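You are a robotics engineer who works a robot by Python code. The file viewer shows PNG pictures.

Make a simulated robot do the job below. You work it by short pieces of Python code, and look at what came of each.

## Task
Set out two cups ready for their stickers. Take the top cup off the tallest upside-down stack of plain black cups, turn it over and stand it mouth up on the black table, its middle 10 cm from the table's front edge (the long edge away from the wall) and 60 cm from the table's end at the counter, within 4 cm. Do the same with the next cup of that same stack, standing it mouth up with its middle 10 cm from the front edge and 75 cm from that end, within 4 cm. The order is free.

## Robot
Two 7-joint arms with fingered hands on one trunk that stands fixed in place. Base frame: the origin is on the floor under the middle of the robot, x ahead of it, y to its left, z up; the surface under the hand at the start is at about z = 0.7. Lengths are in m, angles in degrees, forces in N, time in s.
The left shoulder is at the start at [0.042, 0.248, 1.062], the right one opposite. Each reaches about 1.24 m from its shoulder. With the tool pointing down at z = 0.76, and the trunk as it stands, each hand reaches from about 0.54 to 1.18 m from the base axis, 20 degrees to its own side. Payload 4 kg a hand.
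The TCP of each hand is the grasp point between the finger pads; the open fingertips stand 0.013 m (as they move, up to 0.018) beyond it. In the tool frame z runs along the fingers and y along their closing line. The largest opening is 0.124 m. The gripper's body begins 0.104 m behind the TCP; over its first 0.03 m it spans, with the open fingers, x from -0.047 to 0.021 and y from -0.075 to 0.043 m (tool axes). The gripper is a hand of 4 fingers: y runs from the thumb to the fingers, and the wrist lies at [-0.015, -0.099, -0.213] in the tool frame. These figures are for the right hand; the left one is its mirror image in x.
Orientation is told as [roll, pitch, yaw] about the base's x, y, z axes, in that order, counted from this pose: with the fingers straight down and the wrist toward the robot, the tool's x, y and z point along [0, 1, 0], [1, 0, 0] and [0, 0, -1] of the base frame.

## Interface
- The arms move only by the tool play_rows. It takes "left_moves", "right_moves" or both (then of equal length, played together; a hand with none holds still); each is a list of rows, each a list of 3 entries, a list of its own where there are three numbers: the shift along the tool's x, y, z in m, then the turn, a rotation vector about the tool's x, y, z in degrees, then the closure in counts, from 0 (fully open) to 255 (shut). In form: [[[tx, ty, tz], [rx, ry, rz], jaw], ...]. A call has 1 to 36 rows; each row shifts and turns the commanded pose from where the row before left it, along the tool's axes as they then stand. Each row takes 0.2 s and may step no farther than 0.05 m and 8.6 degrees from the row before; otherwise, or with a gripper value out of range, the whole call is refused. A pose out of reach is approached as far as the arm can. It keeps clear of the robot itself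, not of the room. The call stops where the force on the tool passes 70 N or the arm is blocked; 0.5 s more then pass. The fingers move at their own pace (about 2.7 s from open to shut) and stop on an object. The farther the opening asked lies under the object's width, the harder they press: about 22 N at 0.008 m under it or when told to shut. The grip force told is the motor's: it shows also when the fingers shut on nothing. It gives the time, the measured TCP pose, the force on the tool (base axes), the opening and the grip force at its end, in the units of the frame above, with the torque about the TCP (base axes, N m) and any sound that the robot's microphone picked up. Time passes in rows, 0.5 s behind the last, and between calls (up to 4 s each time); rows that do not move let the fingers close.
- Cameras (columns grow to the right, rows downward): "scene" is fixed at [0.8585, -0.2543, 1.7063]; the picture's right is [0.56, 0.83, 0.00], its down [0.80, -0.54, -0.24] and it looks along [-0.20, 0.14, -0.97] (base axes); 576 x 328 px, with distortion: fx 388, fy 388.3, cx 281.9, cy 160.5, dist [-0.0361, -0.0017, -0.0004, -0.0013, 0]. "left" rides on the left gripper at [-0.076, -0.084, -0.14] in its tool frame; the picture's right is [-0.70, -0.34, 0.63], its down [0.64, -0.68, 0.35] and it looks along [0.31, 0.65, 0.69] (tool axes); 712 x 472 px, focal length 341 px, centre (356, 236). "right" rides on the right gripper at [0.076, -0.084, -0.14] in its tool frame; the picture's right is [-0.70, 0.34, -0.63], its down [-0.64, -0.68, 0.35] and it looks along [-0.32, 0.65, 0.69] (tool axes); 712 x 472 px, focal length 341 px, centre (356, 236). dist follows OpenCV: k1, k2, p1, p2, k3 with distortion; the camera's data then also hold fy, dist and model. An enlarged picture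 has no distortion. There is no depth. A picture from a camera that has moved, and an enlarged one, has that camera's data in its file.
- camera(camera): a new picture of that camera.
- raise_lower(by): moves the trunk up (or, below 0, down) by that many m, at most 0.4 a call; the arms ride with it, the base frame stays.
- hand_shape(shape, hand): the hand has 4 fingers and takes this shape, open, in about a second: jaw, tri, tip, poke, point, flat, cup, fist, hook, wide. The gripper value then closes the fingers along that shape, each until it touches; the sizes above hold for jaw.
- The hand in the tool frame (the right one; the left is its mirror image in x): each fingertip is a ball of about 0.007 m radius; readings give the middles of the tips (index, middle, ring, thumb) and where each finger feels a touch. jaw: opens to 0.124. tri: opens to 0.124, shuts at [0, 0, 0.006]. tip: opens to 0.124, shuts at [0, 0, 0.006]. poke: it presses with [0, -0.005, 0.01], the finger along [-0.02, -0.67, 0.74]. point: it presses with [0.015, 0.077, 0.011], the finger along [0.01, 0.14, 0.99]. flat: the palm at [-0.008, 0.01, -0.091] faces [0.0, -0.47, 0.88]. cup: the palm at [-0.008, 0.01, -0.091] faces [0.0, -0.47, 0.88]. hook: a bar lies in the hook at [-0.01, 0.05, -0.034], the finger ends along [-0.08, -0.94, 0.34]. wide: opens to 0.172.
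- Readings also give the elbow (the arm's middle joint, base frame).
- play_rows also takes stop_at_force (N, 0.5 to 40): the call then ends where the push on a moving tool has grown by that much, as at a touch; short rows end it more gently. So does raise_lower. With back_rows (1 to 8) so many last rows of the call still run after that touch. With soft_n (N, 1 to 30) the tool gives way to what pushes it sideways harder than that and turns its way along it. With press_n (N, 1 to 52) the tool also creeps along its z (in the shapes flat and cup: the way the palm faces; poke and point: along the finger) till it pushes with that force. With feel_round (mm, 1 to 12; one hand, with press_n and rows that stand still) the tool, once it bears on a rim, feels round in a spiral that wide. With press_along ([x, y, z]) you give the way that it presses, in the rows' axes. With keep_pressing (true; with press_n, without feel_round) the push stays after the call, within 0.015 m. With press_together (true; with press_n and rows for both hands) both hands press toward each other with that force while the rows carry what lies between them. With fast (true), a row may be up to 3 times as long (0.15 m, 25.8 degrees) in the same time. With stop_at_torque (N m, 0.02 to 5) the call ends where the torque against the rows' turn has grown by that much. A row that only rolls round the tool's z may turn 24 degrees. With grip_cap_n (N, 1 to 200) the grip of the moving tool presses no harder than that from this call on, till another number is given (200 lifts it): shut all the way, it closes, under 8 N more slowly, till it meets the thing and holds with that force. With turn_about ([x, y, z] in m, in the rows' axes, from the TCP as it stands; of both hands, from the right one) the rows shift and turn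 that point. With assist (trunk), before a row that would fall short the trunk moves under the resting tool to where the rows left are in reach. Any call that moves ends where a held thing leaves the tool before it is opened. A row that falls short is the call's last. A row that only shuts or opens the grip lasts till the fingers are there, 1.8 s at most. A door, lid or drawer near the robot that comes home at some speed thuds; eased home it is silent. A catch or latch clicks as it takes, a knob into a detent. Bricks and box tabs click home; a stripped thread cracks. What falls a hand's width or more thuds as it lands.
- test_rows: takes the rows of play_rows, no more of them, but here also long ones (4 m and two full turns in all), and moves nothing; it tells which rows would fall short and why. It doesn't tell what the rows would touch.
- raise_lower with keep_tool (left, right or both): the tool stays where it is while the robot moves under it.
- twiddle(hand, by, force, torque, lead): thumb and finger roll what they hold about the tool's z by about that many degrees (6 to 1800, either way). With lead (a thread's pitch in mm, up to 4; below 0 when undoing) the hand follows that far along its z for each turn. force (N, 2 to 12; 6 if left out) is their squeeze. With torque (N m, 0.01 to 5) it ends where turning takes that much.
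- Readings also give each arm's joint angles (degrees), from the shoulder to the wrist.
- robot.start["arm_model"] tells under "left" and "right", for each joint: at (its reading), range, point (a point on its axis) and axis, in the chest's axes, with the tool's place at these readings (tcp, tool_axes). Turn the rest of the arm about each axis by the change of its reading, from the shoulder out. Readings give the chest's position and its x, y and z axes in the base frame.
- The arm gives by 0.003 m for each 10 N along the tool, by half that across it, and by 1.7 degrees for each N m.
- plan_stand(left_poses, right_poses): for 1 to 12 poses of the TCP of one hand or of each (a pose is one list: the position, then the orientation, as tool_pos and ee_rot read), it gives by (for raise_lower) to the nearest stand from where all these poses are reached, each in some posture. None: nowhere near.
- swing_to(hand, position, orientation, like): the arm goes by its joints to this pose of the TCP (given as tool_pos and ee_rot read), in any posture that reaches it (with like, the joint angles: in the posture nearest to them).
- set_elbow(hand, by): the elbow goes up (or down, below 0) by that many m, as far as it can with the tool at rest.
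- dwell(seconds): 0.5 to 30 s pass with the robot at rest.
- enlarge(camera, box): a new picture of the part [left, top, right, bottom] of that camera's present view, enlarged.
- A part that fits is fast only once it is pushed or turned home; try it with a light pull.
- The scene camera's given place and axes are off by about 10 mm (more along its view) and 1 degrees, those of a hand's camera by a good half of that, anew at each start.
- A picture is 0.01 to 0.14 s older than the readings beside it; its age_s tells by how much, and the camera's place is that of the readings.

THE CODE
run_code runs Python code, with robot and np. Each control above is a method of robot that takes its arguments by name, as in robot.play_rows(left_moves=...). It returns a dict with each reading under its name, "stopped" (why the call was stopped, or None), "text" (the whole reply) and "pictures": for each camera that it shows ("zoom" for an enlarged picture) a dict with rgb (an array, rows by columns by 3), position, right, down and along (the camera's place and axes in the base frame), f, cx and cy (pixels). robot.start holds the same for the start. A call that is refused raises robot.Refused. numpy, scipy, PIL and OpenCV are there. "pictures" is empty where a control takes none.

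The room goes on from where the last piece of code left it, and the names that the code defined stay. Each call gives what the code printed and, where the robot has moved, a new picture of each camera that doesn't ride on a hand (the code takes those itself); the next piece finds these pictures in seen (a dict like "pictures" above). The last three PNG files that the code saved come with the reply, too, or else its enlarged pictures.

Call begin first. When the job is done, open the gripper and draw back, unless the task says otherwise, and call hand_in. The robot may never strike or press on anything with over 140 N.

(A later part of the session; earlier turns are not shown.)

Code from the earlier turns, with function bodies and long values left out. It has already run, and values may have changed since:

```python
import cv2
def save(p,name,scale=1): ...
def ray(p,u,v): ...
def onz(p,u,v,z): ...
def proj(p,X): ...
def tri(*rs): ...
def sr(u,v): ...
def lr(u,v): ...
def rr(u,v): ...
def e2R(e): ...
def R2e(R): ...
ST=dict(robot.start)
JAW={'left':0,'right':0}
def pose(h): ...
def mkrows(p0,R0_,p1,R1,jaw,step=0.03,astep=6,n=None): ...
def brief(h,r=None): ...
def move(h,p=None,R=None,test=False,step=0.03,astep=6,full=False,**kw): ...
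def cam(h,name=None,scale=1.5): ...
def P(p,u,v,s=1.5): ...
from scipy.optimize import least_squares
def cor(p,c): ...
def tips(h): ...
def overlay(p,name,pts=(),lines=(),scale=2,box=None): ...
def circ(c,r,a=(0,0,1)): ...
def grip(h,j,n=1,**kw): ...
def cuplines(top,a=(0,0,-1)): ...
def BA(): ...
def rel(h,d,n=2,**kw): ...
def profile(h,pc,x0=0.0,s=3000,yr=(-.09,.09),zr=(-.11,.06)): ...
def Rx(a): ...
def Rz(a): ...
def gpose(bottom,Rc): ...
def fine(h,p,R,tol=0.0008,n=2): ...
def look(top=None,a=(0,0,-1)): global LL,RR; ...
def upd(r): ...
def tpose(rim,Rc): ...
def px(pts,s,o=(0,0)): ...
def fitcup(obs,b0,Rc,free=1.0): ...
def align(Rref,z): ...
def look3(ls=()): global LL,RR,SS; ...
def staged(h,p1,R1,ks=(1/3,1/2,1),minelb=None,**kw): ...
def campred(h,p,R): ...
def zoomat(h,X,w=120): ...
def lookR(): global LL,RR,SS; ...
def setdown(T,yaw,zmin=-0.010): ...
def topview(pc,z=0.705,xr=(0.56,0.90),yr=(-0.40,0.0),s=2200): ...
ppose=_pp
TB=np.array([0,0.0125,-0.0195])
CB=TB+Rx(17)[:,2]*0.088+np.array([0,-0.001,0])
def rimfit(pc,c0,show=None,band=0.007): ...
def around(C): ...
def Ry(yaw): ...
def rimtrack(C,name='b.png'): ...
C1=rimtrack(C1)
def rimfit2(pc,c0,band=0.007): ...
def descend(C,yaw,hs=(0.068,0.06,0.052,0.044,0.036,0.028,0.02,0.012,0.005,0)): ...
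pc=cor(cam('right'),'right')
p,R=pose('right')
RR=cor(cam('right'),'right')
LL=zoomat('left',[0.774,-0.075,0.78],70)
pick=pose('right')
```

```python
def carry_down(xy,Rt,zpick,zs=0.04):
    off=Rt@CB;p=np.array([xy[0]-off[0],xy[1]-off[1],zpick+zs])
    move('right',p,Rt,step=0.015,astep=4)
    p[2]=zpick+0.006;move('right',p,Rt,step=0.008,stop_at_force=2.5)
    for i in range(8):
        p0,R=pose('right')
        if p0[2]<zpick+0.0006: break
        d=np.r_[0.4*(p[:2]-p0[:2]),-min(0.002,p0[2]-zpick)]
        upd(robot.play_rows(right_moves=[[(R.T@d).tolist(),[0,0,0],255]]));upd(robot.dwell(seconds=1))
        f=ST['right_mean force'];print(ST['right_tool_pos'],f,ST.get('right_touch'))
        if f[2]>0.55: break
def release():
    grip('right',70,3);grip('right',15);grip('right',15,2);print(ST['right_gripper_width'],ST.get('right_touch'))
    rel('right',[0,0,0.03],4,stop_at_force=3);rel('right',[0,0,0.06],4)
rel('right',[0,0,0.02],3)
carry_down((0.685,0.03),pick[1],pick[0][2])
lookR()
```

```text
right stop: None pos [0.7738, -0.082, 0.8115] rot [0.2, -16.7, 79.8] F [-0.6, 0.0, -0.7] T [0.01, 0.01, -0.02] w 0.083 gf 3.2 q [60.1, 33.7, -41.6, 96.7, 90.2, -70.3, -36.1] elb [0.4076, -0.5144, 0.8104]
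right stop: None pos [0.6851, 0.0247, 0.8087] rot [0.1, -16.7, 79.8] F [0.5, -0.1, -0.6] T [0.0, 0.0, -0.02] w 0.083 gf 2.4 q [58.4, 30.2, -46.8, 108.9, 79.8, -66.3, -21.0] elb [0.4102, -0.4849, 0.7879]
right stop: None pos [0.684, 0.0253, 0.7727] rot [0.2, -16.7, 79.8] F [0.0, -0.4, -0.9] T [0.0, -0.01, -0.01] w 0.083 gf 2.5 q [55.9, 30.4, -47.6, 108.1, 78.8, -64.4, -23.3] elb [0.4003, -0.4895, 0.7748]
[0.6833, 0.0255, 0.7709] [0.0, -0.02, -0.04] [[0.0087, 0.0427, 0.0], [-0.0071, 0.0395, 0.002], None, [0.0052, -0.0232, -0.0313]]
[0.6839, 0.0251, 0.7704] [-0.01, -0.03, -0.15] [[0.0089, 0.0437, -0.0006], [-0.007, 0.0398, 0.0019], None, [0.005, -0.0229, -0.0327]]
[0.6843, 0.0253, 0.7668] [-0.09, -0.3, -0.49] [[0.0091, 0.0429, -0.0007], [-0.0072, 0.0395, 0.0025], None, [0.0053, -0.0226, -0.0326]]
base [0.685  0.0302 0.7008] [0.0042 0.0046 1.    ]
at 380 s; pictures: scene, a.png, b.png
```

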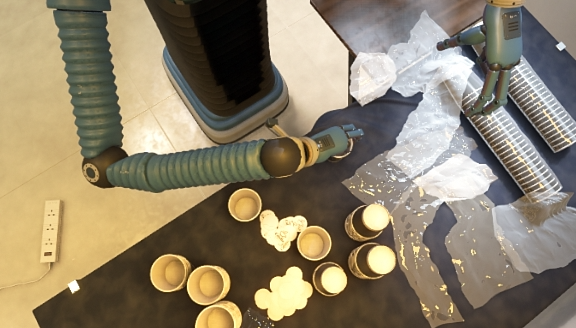

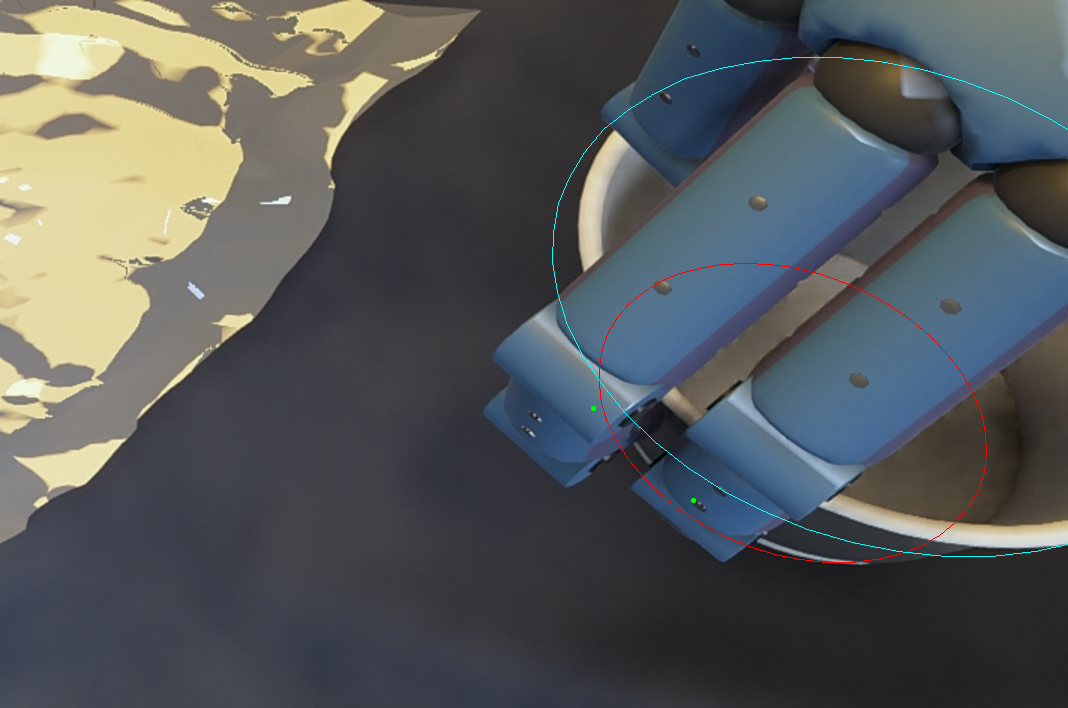

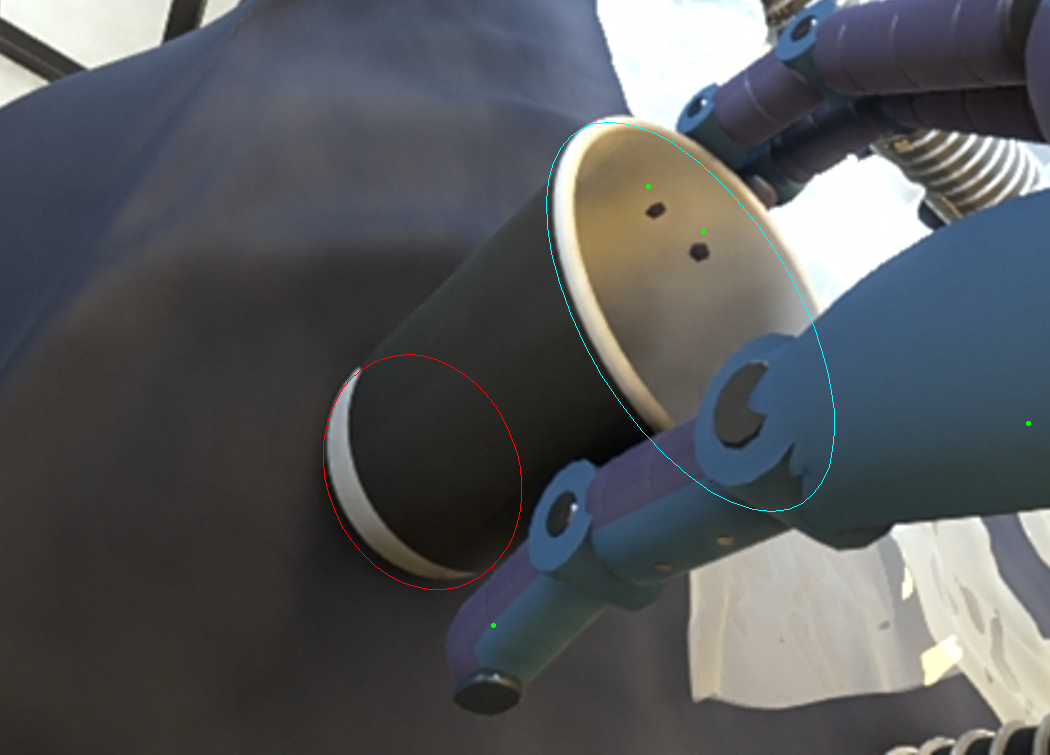

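```python
rel('right',[0,0,-0.0012],1);upd(robot.dwell(seconds=1));print(ST['right_mean force'])
release()
RR=cor(cam('right'),'right');Ctmp=rimfit(RR,np.array([0.684,0.030,0.791]),'a.png')
rel('right',[0,0,0.07],3)
C2=np.array([0.687,-0.248,0.791])
p,R=tpose(C2+[0,0,0.16],Ry(15));t=move('right',p,R,test=True);assert 'every row' in t['text']
staged('right',p,R,ks=(.5,1))
p,R=tpose(C2+[0,0,0.08],Ry(15));move('right',p,R,step=0.012)
C2=rimtrack(C2)
```

```text
right stop: None pos [0.683, 0.0265, 0.768] rot [0.2, -16.7, 79.8] F [0.2, -0.5, 0.1] T [-0.01, 0.0, -0.03] w 0.083 gf 2.5 q [55.6, 30.4, -47.7, 108.0, 78.6, -64.1, -23.6] elb [0.3952, -0.4867, 0.7714]
[-0.1, 0.02, -0.4]
0.1103 None
right stop: None pos [0.6849, 0.0254, 0.7982] rot [0.2, -16.7, 79.8] F [-0.3, 0.2, 0.3] T [-0.04, 0.01, 0.01] w 0.1103 gf 0.0 q [57.6, 30.2, -46.9, 108.5, 79.5, -65.8, -21.8] elb [0.4067, -0.4871, 0.7861]
right stop: None pos [0.6842, 0.0254, 0.8571] rot [0.2, -16.7, 79.8] F [-0.3, 0.0, 0.2] T [-0.01, 0.0, -0.03] w 0.1103 gf 0.1 q [61.7, 29.6, -45.5, 109.5, 81.3, -69.0, -18.2] elb [0.4294, -0.4826, 0.8084]
rim [0.6843 0.032  0.791 ] r 0.03990213886761575 n 71
right stop: None pos [0.6842, 0.0246, 0.9264] rot [0.2, -16.7, 79.8] F [-1.1, -0.3, -0.2] T [0.01, -0.01, -0.04] w 0.1103 gf 0.1 q [66.9, 28.6, -43.7, 109.6, 83.9, -72.7, -14.4] elb [0.4545, -0.4739, 0.8427]
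every row is in reach
right fingertips at the last pose, as now bent (base frame): [[0.74, -0.224, 0.942], [0.745, -0.242, 0.942], [0.659, -0.28, 0.989], [0.621, -0.265, 0.907]]
right stop: None pos [0.682, -0.1116, 0.9271] rot [0.1, -17.1, 47.6] F [0.2, 0.4, -0.1] T [0.02, -0.01, 0.03] w 0.1104 gf 0.0 q [61.4, 43.4, -38.6, 122.9, 64.2, -70.3, 14.5] elb [0.372, -0.589, 0.853]
right stop: None pos [0.6814, -0.2506, 0.9293] rot [-0.1, -17.1, 15.1] F [-0.1, -0.3, 0.4] T [-0.02, -0.03, -0.02] w 0.1104 gf 0.2 q [55.9, 53.9, -32.7, 129.7, 46.2, -79.2, 39.7] elb [0.3005, -0.6558, 0.87]
right stop: None pos [0.6813, -0.2479, 0.8497] rot [0.0, -16.9, 14.6] F [-0.3, 0.0, 0.5] T [0.01, -0.01, 0.02] w 0.1104 gf 0.0 q [48.0, 54.8, -35.1, 129.9, 38.7, -72.7, 41.4] elb [0.2646, -0.6591, 0.842]
rim [ 0.6842 -0.2483  0.791 ] r 0.03965874450483947 n 64
at 400 s; pictures: scene, a.png, b.png
```

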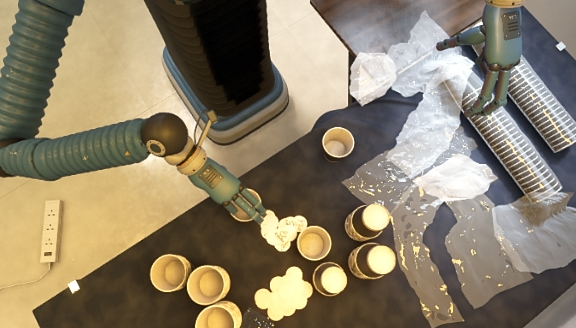

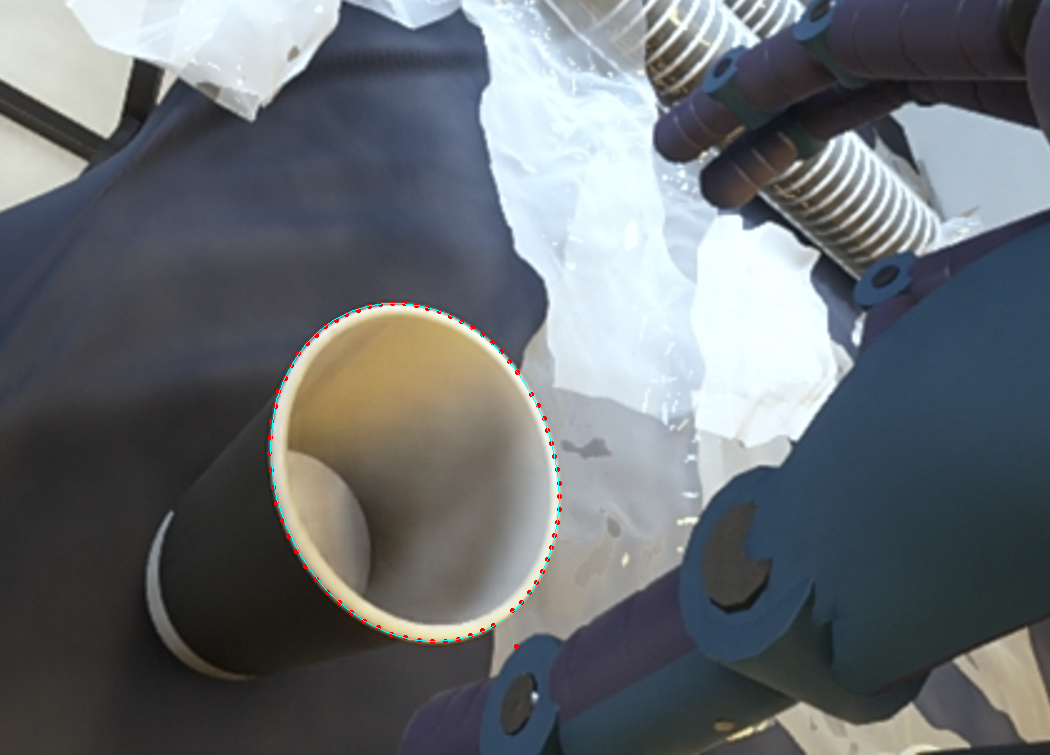

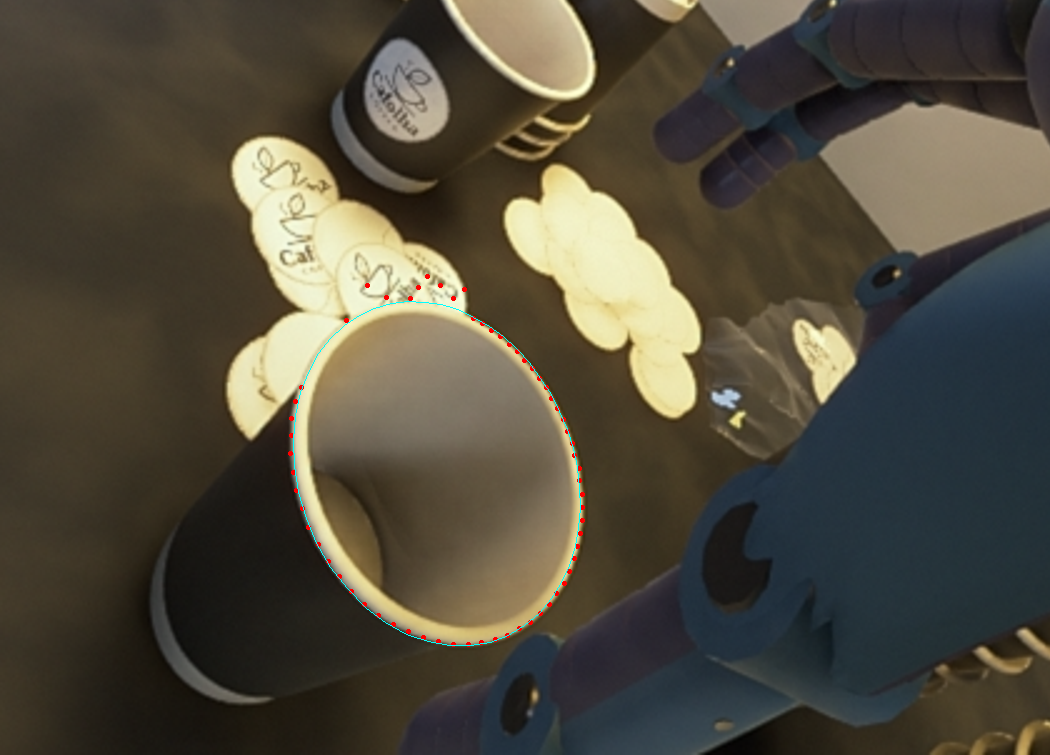

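```python
C2=np.array([0.686,-0.2475,0.790])
grip('right',8)
c=descend(C2,15)
```

```text
0.068 [ 0.6874 -0.2482  0.79  ] 42 in tool [ 0.0001 -0.0055  0.0464] None None
0.06 [ 0.6879 -0.2472  0.79  ] 39 in tool [-0.0002 -0.0029  0.0375] None None
0.052 [ 0.6866 -0.2458  0.79  ] 38 in tool [ 0.0014 -0.0018  0.0313] None None
0.044 [ 0.6884 -0.2477  0.79  ] 43 in tool [-0.001   0.0018  0.0229] None None
0.036 [ 0.6874 -0.2471  0.79  ] 36 in tool [-0.0001  0.0033  0.0153] None None
0.028 [ 0.6868 -0.2469  0.79  ] 33 in tool [0.0004 0.0056 0.0053] None None
0.02 [ 0.6862 -0.2455  0.79  ] 28 in tool [0.0017 0.0071 0.0007] None None
0.012 [ 0.6877 -0.2455  0.79  ] 29 in tool [ 0.      0.0112 -0.007 ] None None
0.005 [ 0.6862 -0.246   0.79  ] 31 in tool [ 0.0024  0.0113 -0.0139] None None
0 [ 0.6849 -0.2462  0.79  ] 31 in tool [ 0.0024  0.0126 -0.0195] None None
at 417 s; pictures: scene, b.png
```

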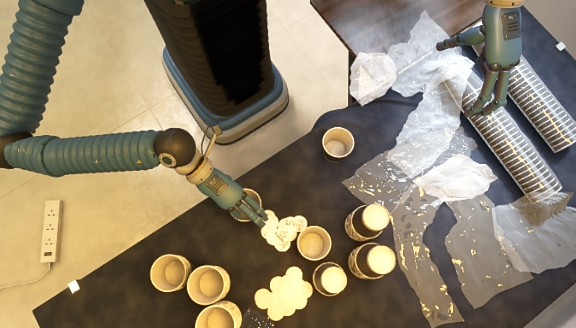

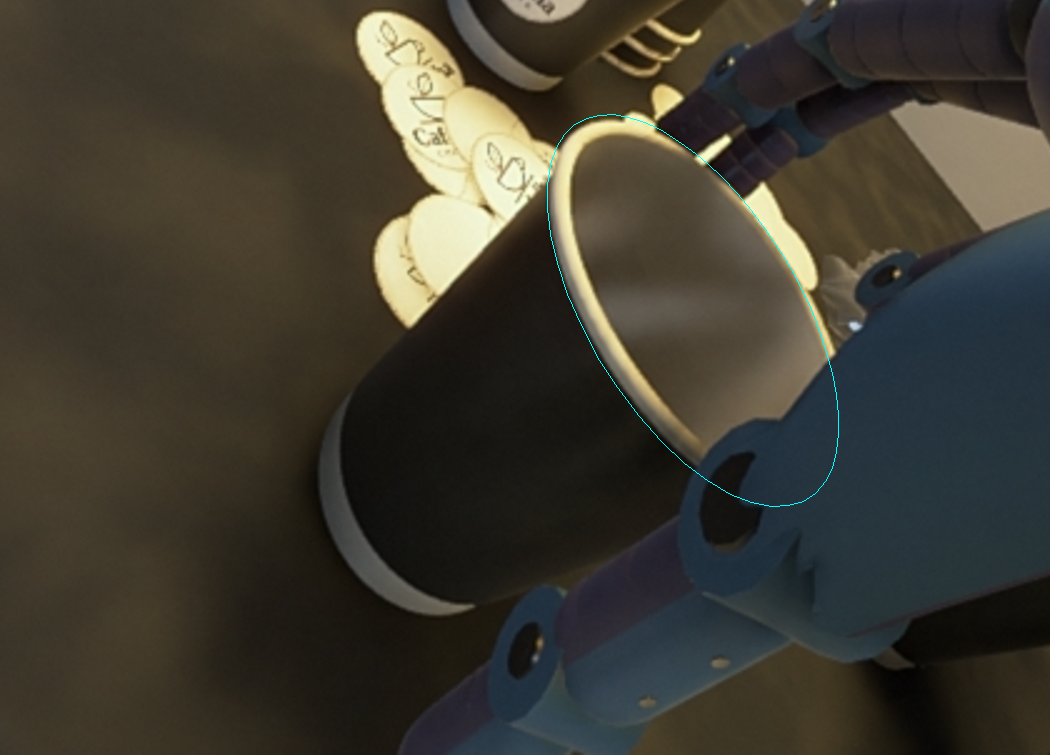

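```python
grip('right',30,2,grip_cap_n=2.5);grip('right',55,2)
pc=cor(cam('right'),'right');c,n=rimfit2(pc,C2);p,R=pose('right');print(c,n,R.T@(c-p),ST.get('right_touch'))
assert n>=22 and np.linalg.norm(c-C2)<0.006
grip('right',255,grip_cap_n=2.5);grip('right',255,5);brief('right');print(ST.get('right_touch'))
pick=pose('right');print(pick[0])
rel('right',[0,0,0.03],6);print(ST.get('right_touch'))
move('left',[.70,.16,1.02],e2R([-30,0,-40]))
lookR()
```

```text
[ 0.6855 -0.2466  0.79  ] 33 [ 0.002   0.013  -0.0194] None
right stop: None pos [0.6796, -0.2501, 0.7675] rot [0.1, -17.5, 15.0] F [-0.3, 1.0, -0.4] T [0.0, 0.01, 0.0] w 0.0822 gf 2.6 q [39.9, 54.9, -36.5, 128.1, 31.4, -65.0, 41.8] elb [0.2308, -0.6601, 0.8135]
[[0.0082, 0.0457, -0.0071], [-0.0075, 0.0382, 0.0019], None, [0.0027, -0.0243, -0.0345]]
[ 0.6796 -0.2501  0.7675]
right stop: None pos [0.6797, -0.2475, 0.7976] rot [0.1, -17.5, 15.0] F [0.6, 0.5, 0.8] T [-0.02, -0.02, 0.02] w 0.0819 gf 2.2 q [42.4, 54.9, -35.6, 129.1, 34.1, -67.6, 41.4] elb [0.24, -0.6618, 0.8224]
[[0.0068, 0.0452, -0.0067], [-0.0083, 0.0389, 0.0016], None, [0.0027, -0.0237, -0.0354]]
left stop: None pos [0.6997, 0.161, 1.0181] rot [-29.8, -0.1, -40.2] F [0.0, 0.1, -0.3] T [0.02, 0.03, 0.01] w 0.1235 gf 0.1 q [90.1, 52.5, -63.6, 104.4, 107.5, -67.3, 20.1] elb [0.3824, 0.6409, 1.0345]
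base [ 0.6854 -0.2459  0.7316] [-0.008  -0.0039  1.    ]
at 427 s; pictures: scene, a.png, b.png
```

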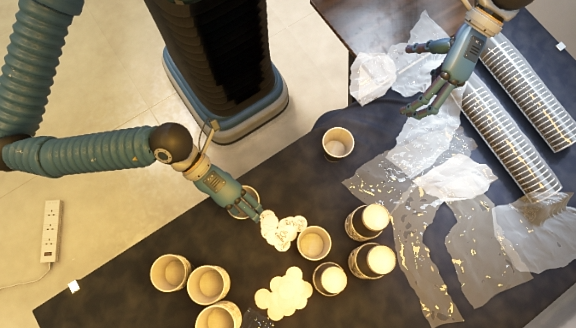

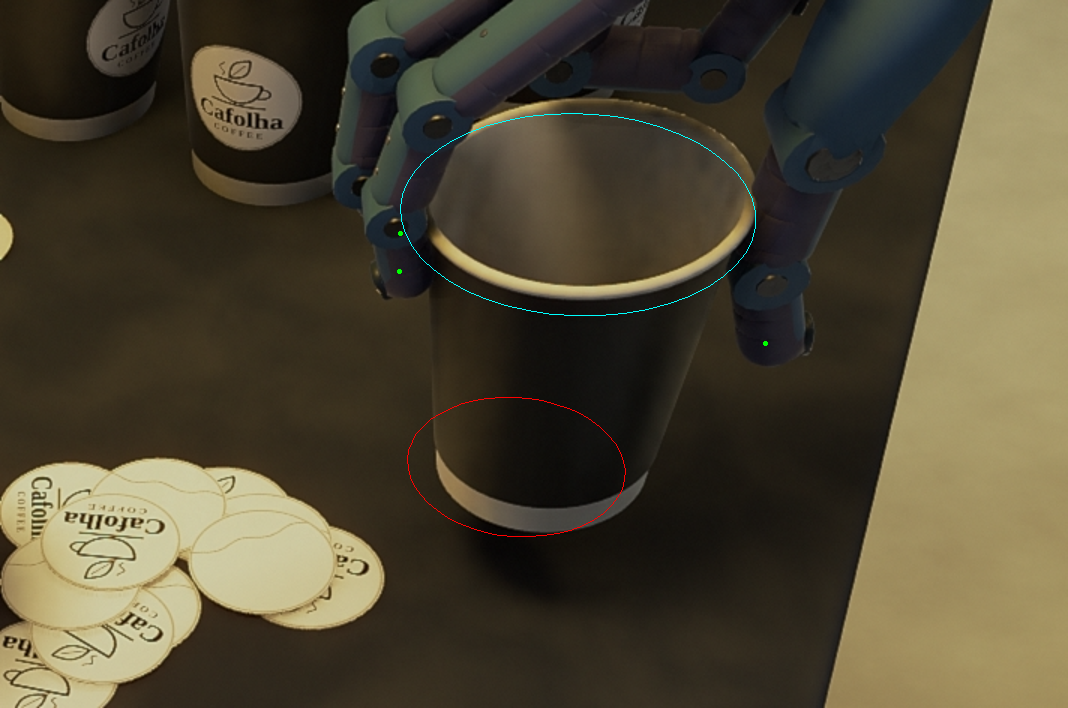

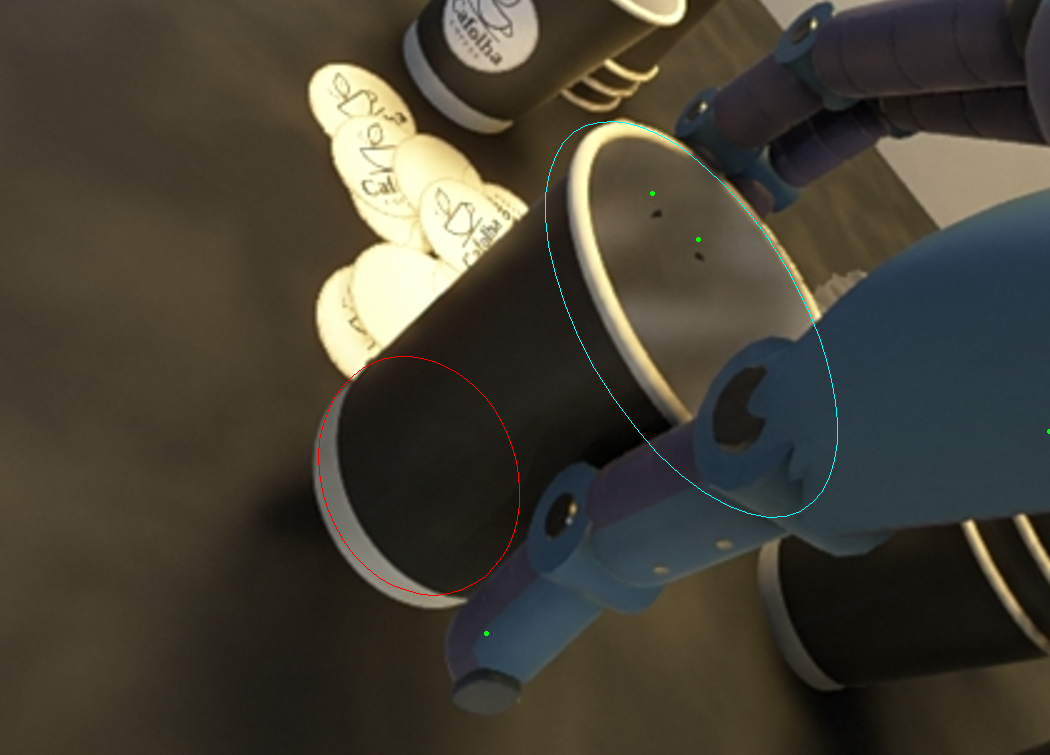

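```python
p,R=pose('right')
obs=[(LL,'rim',px([(428,230),(470,272),(530,295),(590,301),(660,290),(720,262),(754,210),(720,140),(660,108),(590,98),(500,113)],1.5)),
(LL,'bot',px([(437,470),(455,503),(500,525),(550,531),(600,523),(635,500)],1.5)),
(RR,'rim',px([(566,205),(580,145),(618,120),(680,143),(750,210),(818,315),(585,295),(625,370),(672,420)],2.5,(100,170))),
(RR,'bot',px([(313,470),(325,415),(328,530),(365,580),(405,603),(440,609)],2.5,(100,170)))]
b,Rc,o,rim=fitcup(obs,p+R@CB,R@Rx(17)@np.diag([-1,1,-1]),free=.3)
axT=R.T@-Rc[:,2];CB=R.T@(b-p);print(axT,CB,'tilt',np.degrees(np.arccos(Rc[2,2])))
T2=np.array([0.699,-0.088,0.703])
p1,R1_=ppose(T2+[0,0,0.035],15,axT)
move('right',p1,R1_,step=0.015,astep=3);print(ST.get('right_touch'))
zt=ppose(T2,15,axT)[0][2];print(zt)
carry_down(T2[:2],R1_,zt,0.03)
def lookR():
    global LL,RR
    p,R=pose('right');base=p+R@CB;a=-R@axT;ls=cuplines(base,a)
    LL=zoomat('left',base+a*.04,90);RR=cor(cam('right'),'right')
    overlay(LL,'a.png',[(tips('right'),'lime')],ls,1.5);overlay(RR,'b.png',[(tips('right'),'lime')],ls,2.5,[100,170,520,472]);print('base',base,a)
lookR()
```

```text
rms 1.0507408880000948 base [ 0.68   -0.2468  0.7344] axis [ 0.0371 -0.0151  0.9992] rim [ 0.6833 -0.2481  0.8229] oval [0.001  0.0021] dim [0.028  0.0396 0.0885]
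[ 0.0226 -0.3309  0.9434] [ 0.0005 -0.0186  0.0603] tilt 2.2965834729550547
right stop: None pos [0.6974, -0.0911, 0.8007] rot [-1.4, -19.3, 15.6] F [0.1, -0.8, -0.8] T [-0.04, 0.02, -0.01] w 0.0817 gf 2.3 q [50.4, 36.1, -46.0, 126.7, 19.8, -80.7, 44.9] elb [0.3485, -0.5341, 0.7619]
[[0.0081, 0.0449, -0.0064], [-0.0073, 0.0395, 0.0024], None, [0.0032, -0.0214, -0.0355]]
0.7660227256120238
right stop: None pos [0.6954, -0.0875, 0.7969] rot [-1.4, -19.3, 15.6] F [-0.9, 0.7, -1.0] T [-0.03, -0.01, 0.03] w 0.0817 gf 3.0 q [50.1, 35.8, -46.2, 126.7, 19.3, -80.6, 45.1] elb [0.3474, -0.5316, 0.7552]
right stop: None pos [0.6978, -0.0867, 0.772] rot [-1.4, -19.3, 15.6] F [-0.2, -0.2, 0.9] T [-0.01, 0.0, 0.0] w 0.0817 gf 2.6 q [48.0, 36.0, -46.9, 125.8, 17.3, -78.3, 45.2] elb [0.3378, -0.5306, 0.7461]
[0.6966, -0.0861, 0.7685] [-0.23, -0.02, 0.01] [[0.0076, 0.0443, -0.007], [-0.008, 0.0384, 0.0024], None, [0.0033, -0.0224, -0.0348]]
[0.6961, -0.0885, 0.7682] [0.24, -0.02, 0.0] [[0.0079, 0.0457, -0.0068], [-0.0084, 0.0389, 0.0026], None, [0.0028, -0.0216, -0.0352]]
[0.6965, -0.087, 0.7659] [0.01, -0.01, -0.1] [[0.008, 0.045, -0.0074], [-0.0077, 0.0388, 0.0024], None, [0.0036, -0.0219, -0.0348]]
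base [ 0.6989 -0.0872  0.7029] [ 0.0024 -0.0005  1.    ]
at 437 s; pictures: scene, a.png, b.png
```

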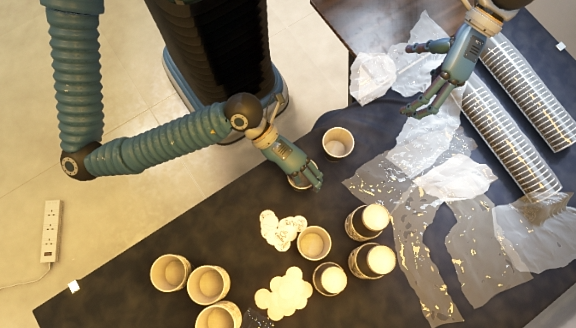

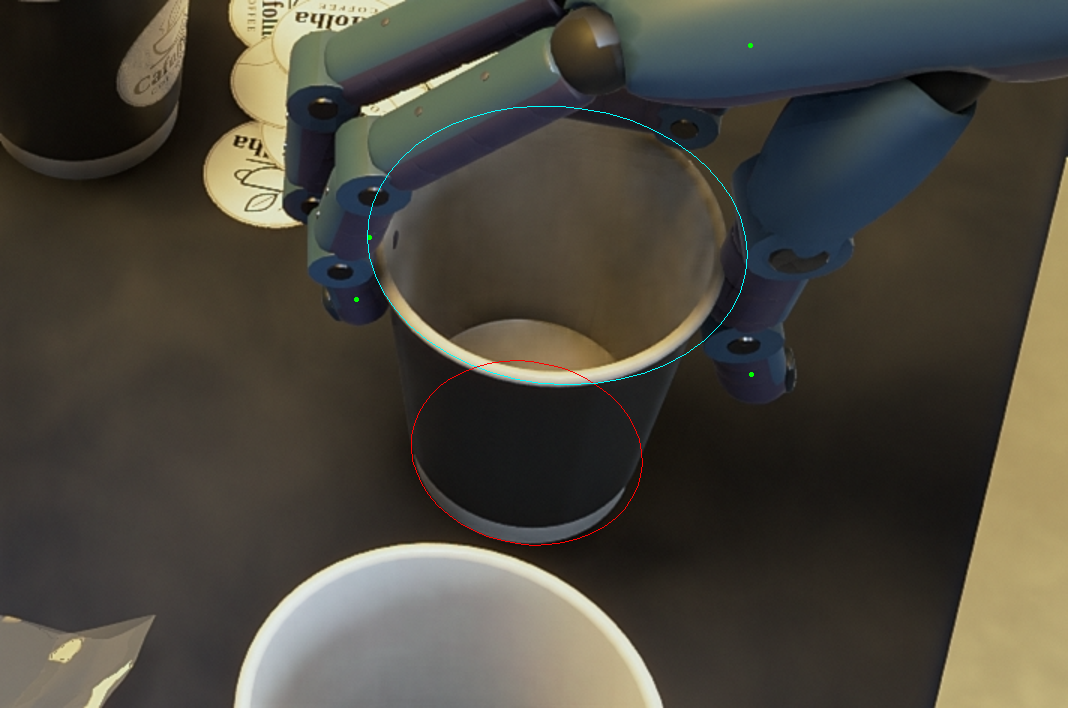

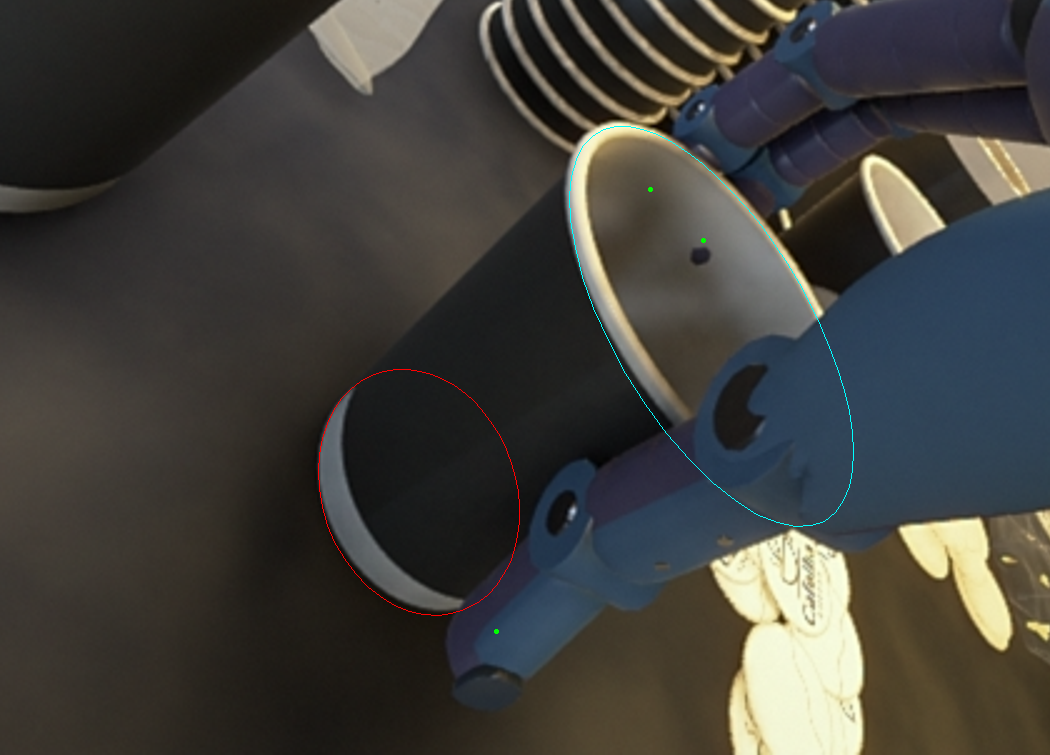

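```python
rel('right',[0,0,-0.0012],1);upd(robot.dwell(seconds=1));print(ST['right_mean force'],ST.get('right_touch'))
release()
RR=cor(cam('right'),'right');C2=rimfit(RR,np.array([0.699,-0.088,0.791]),'a.png')
move('left',[0.76,0.22,1.08],e2R([-15,0,-30]))
rel('right',[0,0,0.03],2)
C1=np.array([0.6845,0.032,0.790])
p,R=tpose(C1+[0,0,0.11],Ry(20));t=move('right',p,R,test=True);assert 'every row' in t['text']
move('right',p,R,step=0.02)
p,R=tpose(C1+[0,0,0.08],Ry(20));move('right',p,R,step=0.012)
C1=rimtrack(C1)
```

```text
right stop: None pos [0.6969, -0.0877, 0.7639] rot [-1.4, -19.3, 15.5] F [0.5, 0.1, 0.3] T [0.0, 0.04, 0.0] w 0.0816 gf 2.8 q [47.8, 36.4, -47.6, 125.6, 16.8, -77.5, 45.7] elb [0.3366, -0.5331, 0.7485]
[-0.09, -0.17, 0.59] [[0.0081, 0.0446, -0.0075], [-0.0078, 0.0382, 0.0016], None, [0.0033, -0.0218, -0.0354]]
0.1136 None
right stop: None pos [0.696, -0.0866, 0.7947] rot [-1.4, -19.3, 15.5] F [0.5, -0.2, -0.3] T [0.01, -0.02, -0.01] w 0.1137 gf 0.1 q [50.0, 35.9, -46.4, 126.6, 19.1, -80.4, 45.1] elb [0.35, -0.5281, 0.7587]
right stop: None pos [0.6961, -0.0875, 0.8552] rot [-1.4, -19.3, 15.5] F [0.8, 0.0, 0.8] T [0.0, -0.02, 0.0] w 0.1137 gf 0.1 q [55.0, 34.9, -44.4, 127.7, 24.0, -85.6, 44.5] elb [0.3788, -0.5258, 0.7815]
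rim [ 0.7006 -0.0864  0.791 ] r 0.03977774510290877 n 68
left stop: None pos [0.7608, 0.2195, 1.0797] rot [-15.1, 0.2, -29.9] F [0.1, 0.2, -0.9] T [0.02, 0.01, -0.02] w 0.1235 gf 0.1 q [99.0, 51.5, -66.1, 99.4, 94.6, -74.5, 24.1] elb [0.387, 0.6366, 1.0897]
right stop: None pos [0.6962, -0.087, 0.8852] rot [-1.4, -19.3, 15.5] F [-0.2, -0.2, -0.3] T [0.0, -0.01, 0.0] w 0.1137 gf 0.0 q [58.3, 34.0, -43.0, 128.1, 26.6, -88.9, 44.1] elb [0.397, -0.5185, 0.7942]
every row is in reach
right fingertips at the last pose, as now bent (base frame): [[0.736, 0.059, 0.892], [0.743, 0.042, 0.892], [0.66, -0.003, 0.939], [0.621, 0.008, 0.855]]
right stop: None pos [0.681, 0.0291, 0.8768] rot [0.1, -17.0, 19.7] F [0.0, 0.1, 0.8] T [0.01, -0.01, 0.0] w 0.1137 gf 0.1 q [61.2, 23.0, -49.3, 124.4, 24.1, -92.5, 45.7] elb [0.4437, -0.4265, 0.7821]
right stop: None pos [0.6783, 0.0306, 0.8487] rot [0.1, -16.8, 20.2] F [-0.2, -0.6, -0.3] T [0.02, 0.0, 0.02] w 0.1137 gf 0.0 q [58.8, 23.7, -50.4, 124.5, 22.2, -90.3, 45.6] elb [0.4298, -0.4324, 0.7662]
rim [0.6836 0.0336 0.79  ] r 0.0403771113652599 n 72
at 450 s; pictures: scene, a.png, b.png
```

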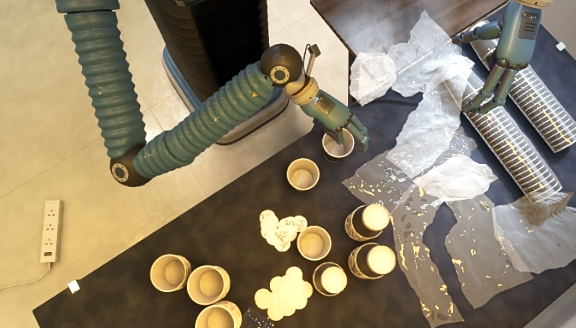

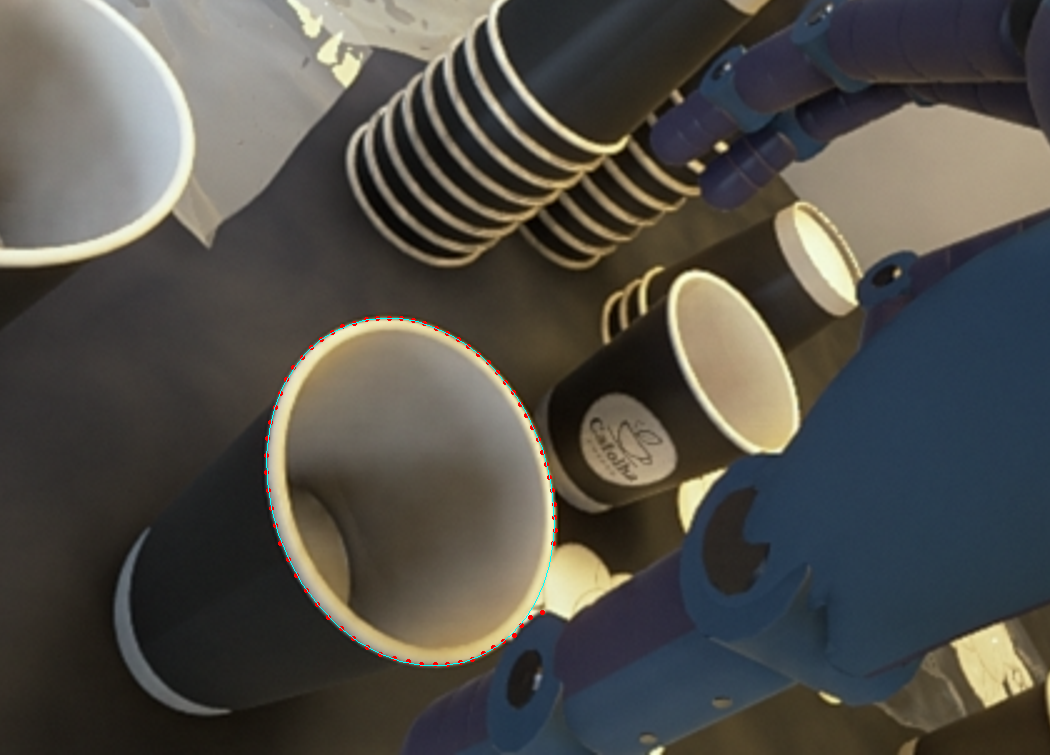

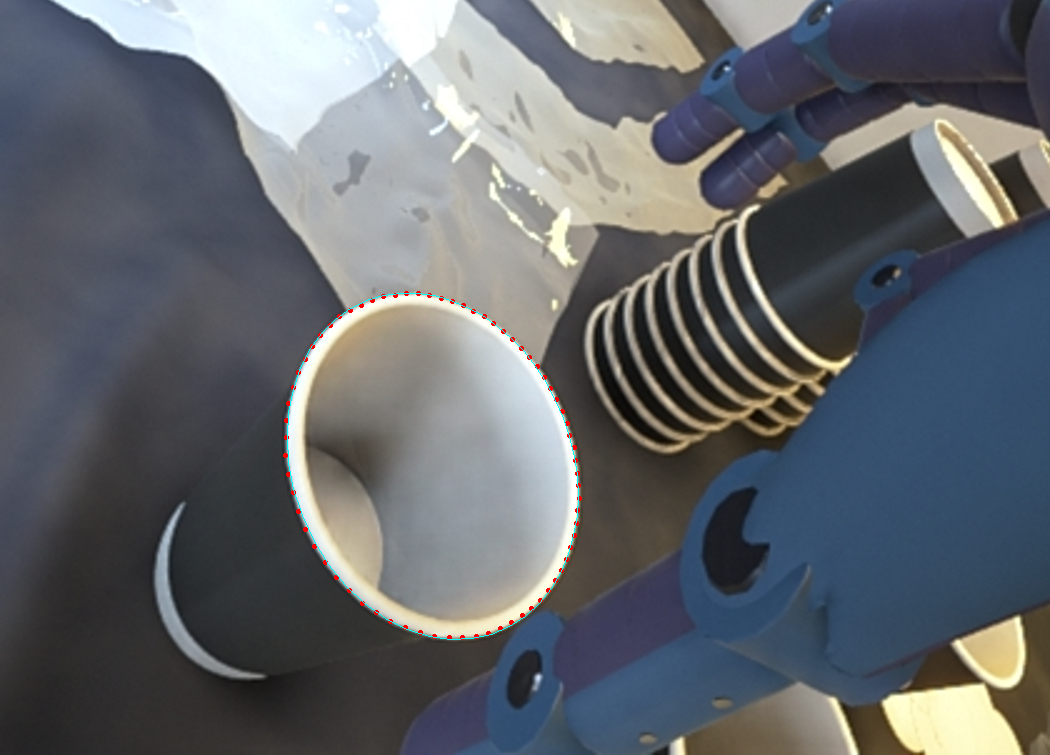

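```python
C1=np.array([0.684,0.033,0.790])
c=descend(C1,20)
```

```text
0.068 [0.6826 0.0348 0.79  ] 73 in tool [ 0.0027 -0.0072  0.0448] None None
0.06 [0.6835 0.0349 0.79  ] 71 in tool [ 0.002  -0.0026  0.0384] None None
0.052 [0.6842 0.0348 0.79  ] 72 in tool [ 0.0011 -0.0041  0.0322] None None
0.044 [0.6823 0.0353 0.79  ] 68 in tool [ 0.0032 -0.0011  0.0209] None None
0.036 [0.6809 0.036  0.79  ] 66 in tool [0.0051 0.0017 0.0153] None None
0.028 [0.6816 0.0339 0.79  ] 54 in tool [0.0002 0.0043 0.0053] None None
0.02 [0.6826 0.0351 0.79  ] 44 in tool [0.0016 0.0051 0.0002] None None
0.012 [0.6836 0.0351 0.79  ] 51 in tool [ 0.004   0.0081 -0.0079] None None
0.005 [0.6825 0.0341 0.79  ] 47 in tool [ 0.0015  0.0086 -0.0145] None None
0 [0.6804 0.0339 0.79  ] 49 in tool [ 0.0008  0.0111 -0.0205] None None
at 459 s; pictures: scene, b.png
```

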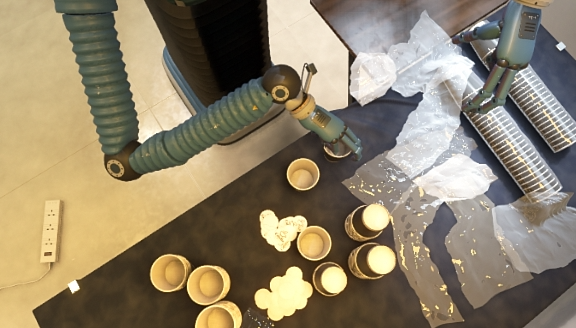

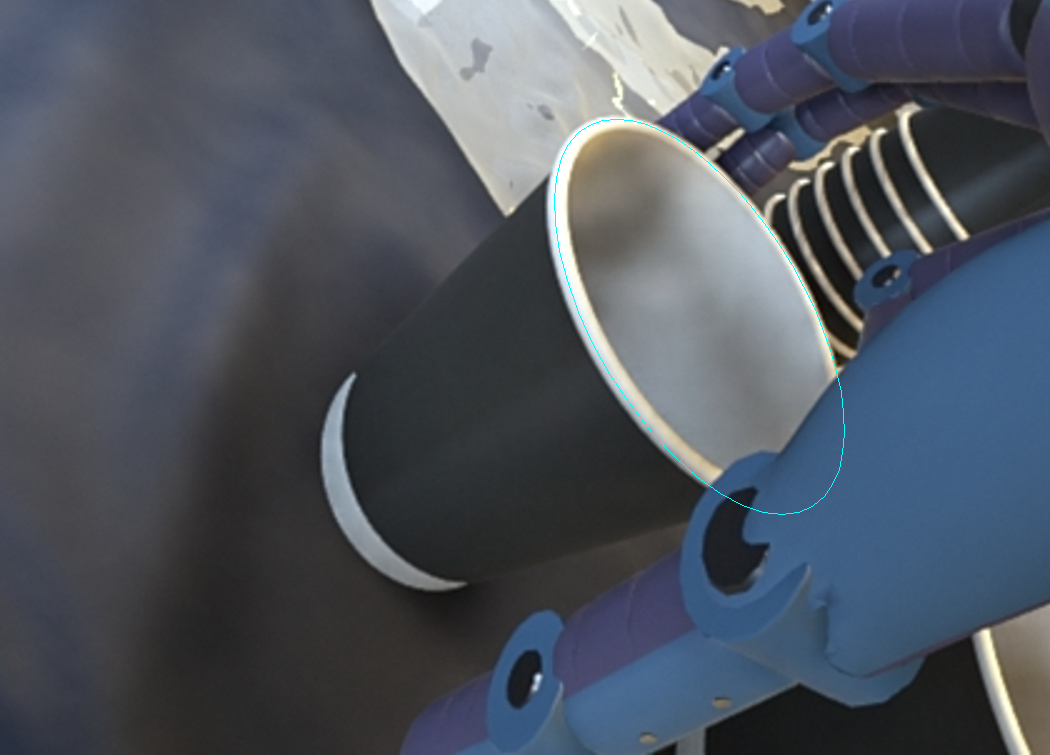

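```python
grip('right',30,2,grip_cap_n=2.5);grip('right',55,2)
pc=cor(cam('right'),'right');c,n=rimfit2(pc,C1);p,R=pose('right');print(c,n,R.T@(c-p),ST.get('right_touch'))
assert n>=22 and np.linalg.norm(c-C1)<0.006
grip('right',255,grip_cap_n=2.5);grip('right',255,5);brief('right');print(ST.get('right_touch'))
pick=pose('right');print(pick[0])
rel('right',[0,0,0.03],6);print(ST.get('right_touch'))
tt=ST.get('right_touch');assert tt and tt[3] and (tt[0] or tt[1])
rel('right',[0,0,0.11],8)
axT=Rx(17)[:,2];CB=TB+axT*0.088+np.array([0.002,-0.002,-0.001])
T1=np.array([0.687,-0.248,0.703])
p1,R1_=ppose(T1+[0,0,0.14],15,axT);move('right',p1,R1_,step=0.015);print(ST.get('right_touch'))
p1,R1_=ppose(T1+[0,0,0.035],15,axT);move('right',p1,R1_,step=0.012);print(ST.get('right_touch'))
move('left',[.70,.06,1.01],e2R([-30,0,-40]))
lookR()
```

```text
[0.6816 0.0337 0.79  ] 48 [ 0.0001  0.0122 -0.0201] None
right stop: None pos [0.6762, 0.0316, 0.7672] rot [0.0, -17.0, 20.2] F [0.6, 0.2, -1.6] T [0.02, 0.0, 0.0] w 0.0797 gf 2.4 q [52.8, 25.5, -53.7, 122.9, 16.1, -83.2, 46.2] elb [0.3935, -0.4463, 0.7291]
[[0.0069, 0.0373, 0.0029], [-0.0075, 0.0365, 0.0038], None, [0.0035, -0.0271, -0.0337]]
[0.6762 0.0316 0.7672]
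right stop: None pos [0.677, 0.0305, 0.7964] rot [0.0, -17.0, 20.2] F [0.3, 0.2, 0.6] T [0.0, 0.0, -0.01] w 0.0796 gf 2.6 q [55.0, 25.1, -52.7, 123.6, 18.4, -85.5, 46.0] elb [0.4045, -0.4412, 0.7444]
[[0.007, 0.0378, 0.0025], [-0.0075, 0.0362, 0.0028], None, [0.003, -0.0267, -0.0341]]
right stop: None pos [0.678, 0.0306, 0.9069] rot [0.0, -16.9, 20.2] F [0.6, 0.5, 0.3] T [0.03, -0.02, 0.02] w 0.0796 gf 2.8 q [63.4, 21.8, -48.0, 124.6, 26.1, -95.0, 45.0] elb [0.4571, -0.4155, 0.7974]
right stop: None pos [0.6829, -0.251, 0.9086] rot [-0.1, -17.0, 15.2] F [0.3, 0.2, -0.5] T [-0.02, 0.01, 0.0] w 0.0796 gf 2.4 q [51.2, 50.7, -28.2, 129.7, 43.9, -80.8, 36.6] elb [0.2949, -0.6368, 0.8301]
[[0.0068, 0.0381, 0.0035], [-0.0079, 0.0369, 0.0032], None, [0.003, -0.026, -0.0342]]
right stop: None pos [0.6858, -0.2496, 0.8042] rot [-0.1, -17.0, 15.2] F [0.0, -0.4, -0.4] T [0.01, -0.05, -0.02] w 0.0796 gf 2.5 q [40.6, 51.2, -30.1, 128.6, 35.4, -71.4, 36.6] elb [0.2476, -0.6422, 0.7913]
[[0.0067, 0.0369, 0.0043], [-0.0082, 0.038, 0.0036], None, [0.0033, -0.0258, -0.0337]]
left stop: None pos [0.6991, 0.0613, 1.0102] rot [-30.1, -0.2, -39.8] F [0.7, 0.4, 0.6] T [-0.04, -0.02, 0.02] w 0.1235 gf 0.1 q [91.0, 44.3, -64.7, 105.3, 100.4, -65.3, 29.5] elb [0.4379, 0.5898, 1.0222]
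base [ 0.6892 -0.2471  0.7392] [-0.0004  0.0016  1.    ]
at 477 s; pictures: scene, a.png, b.png
```

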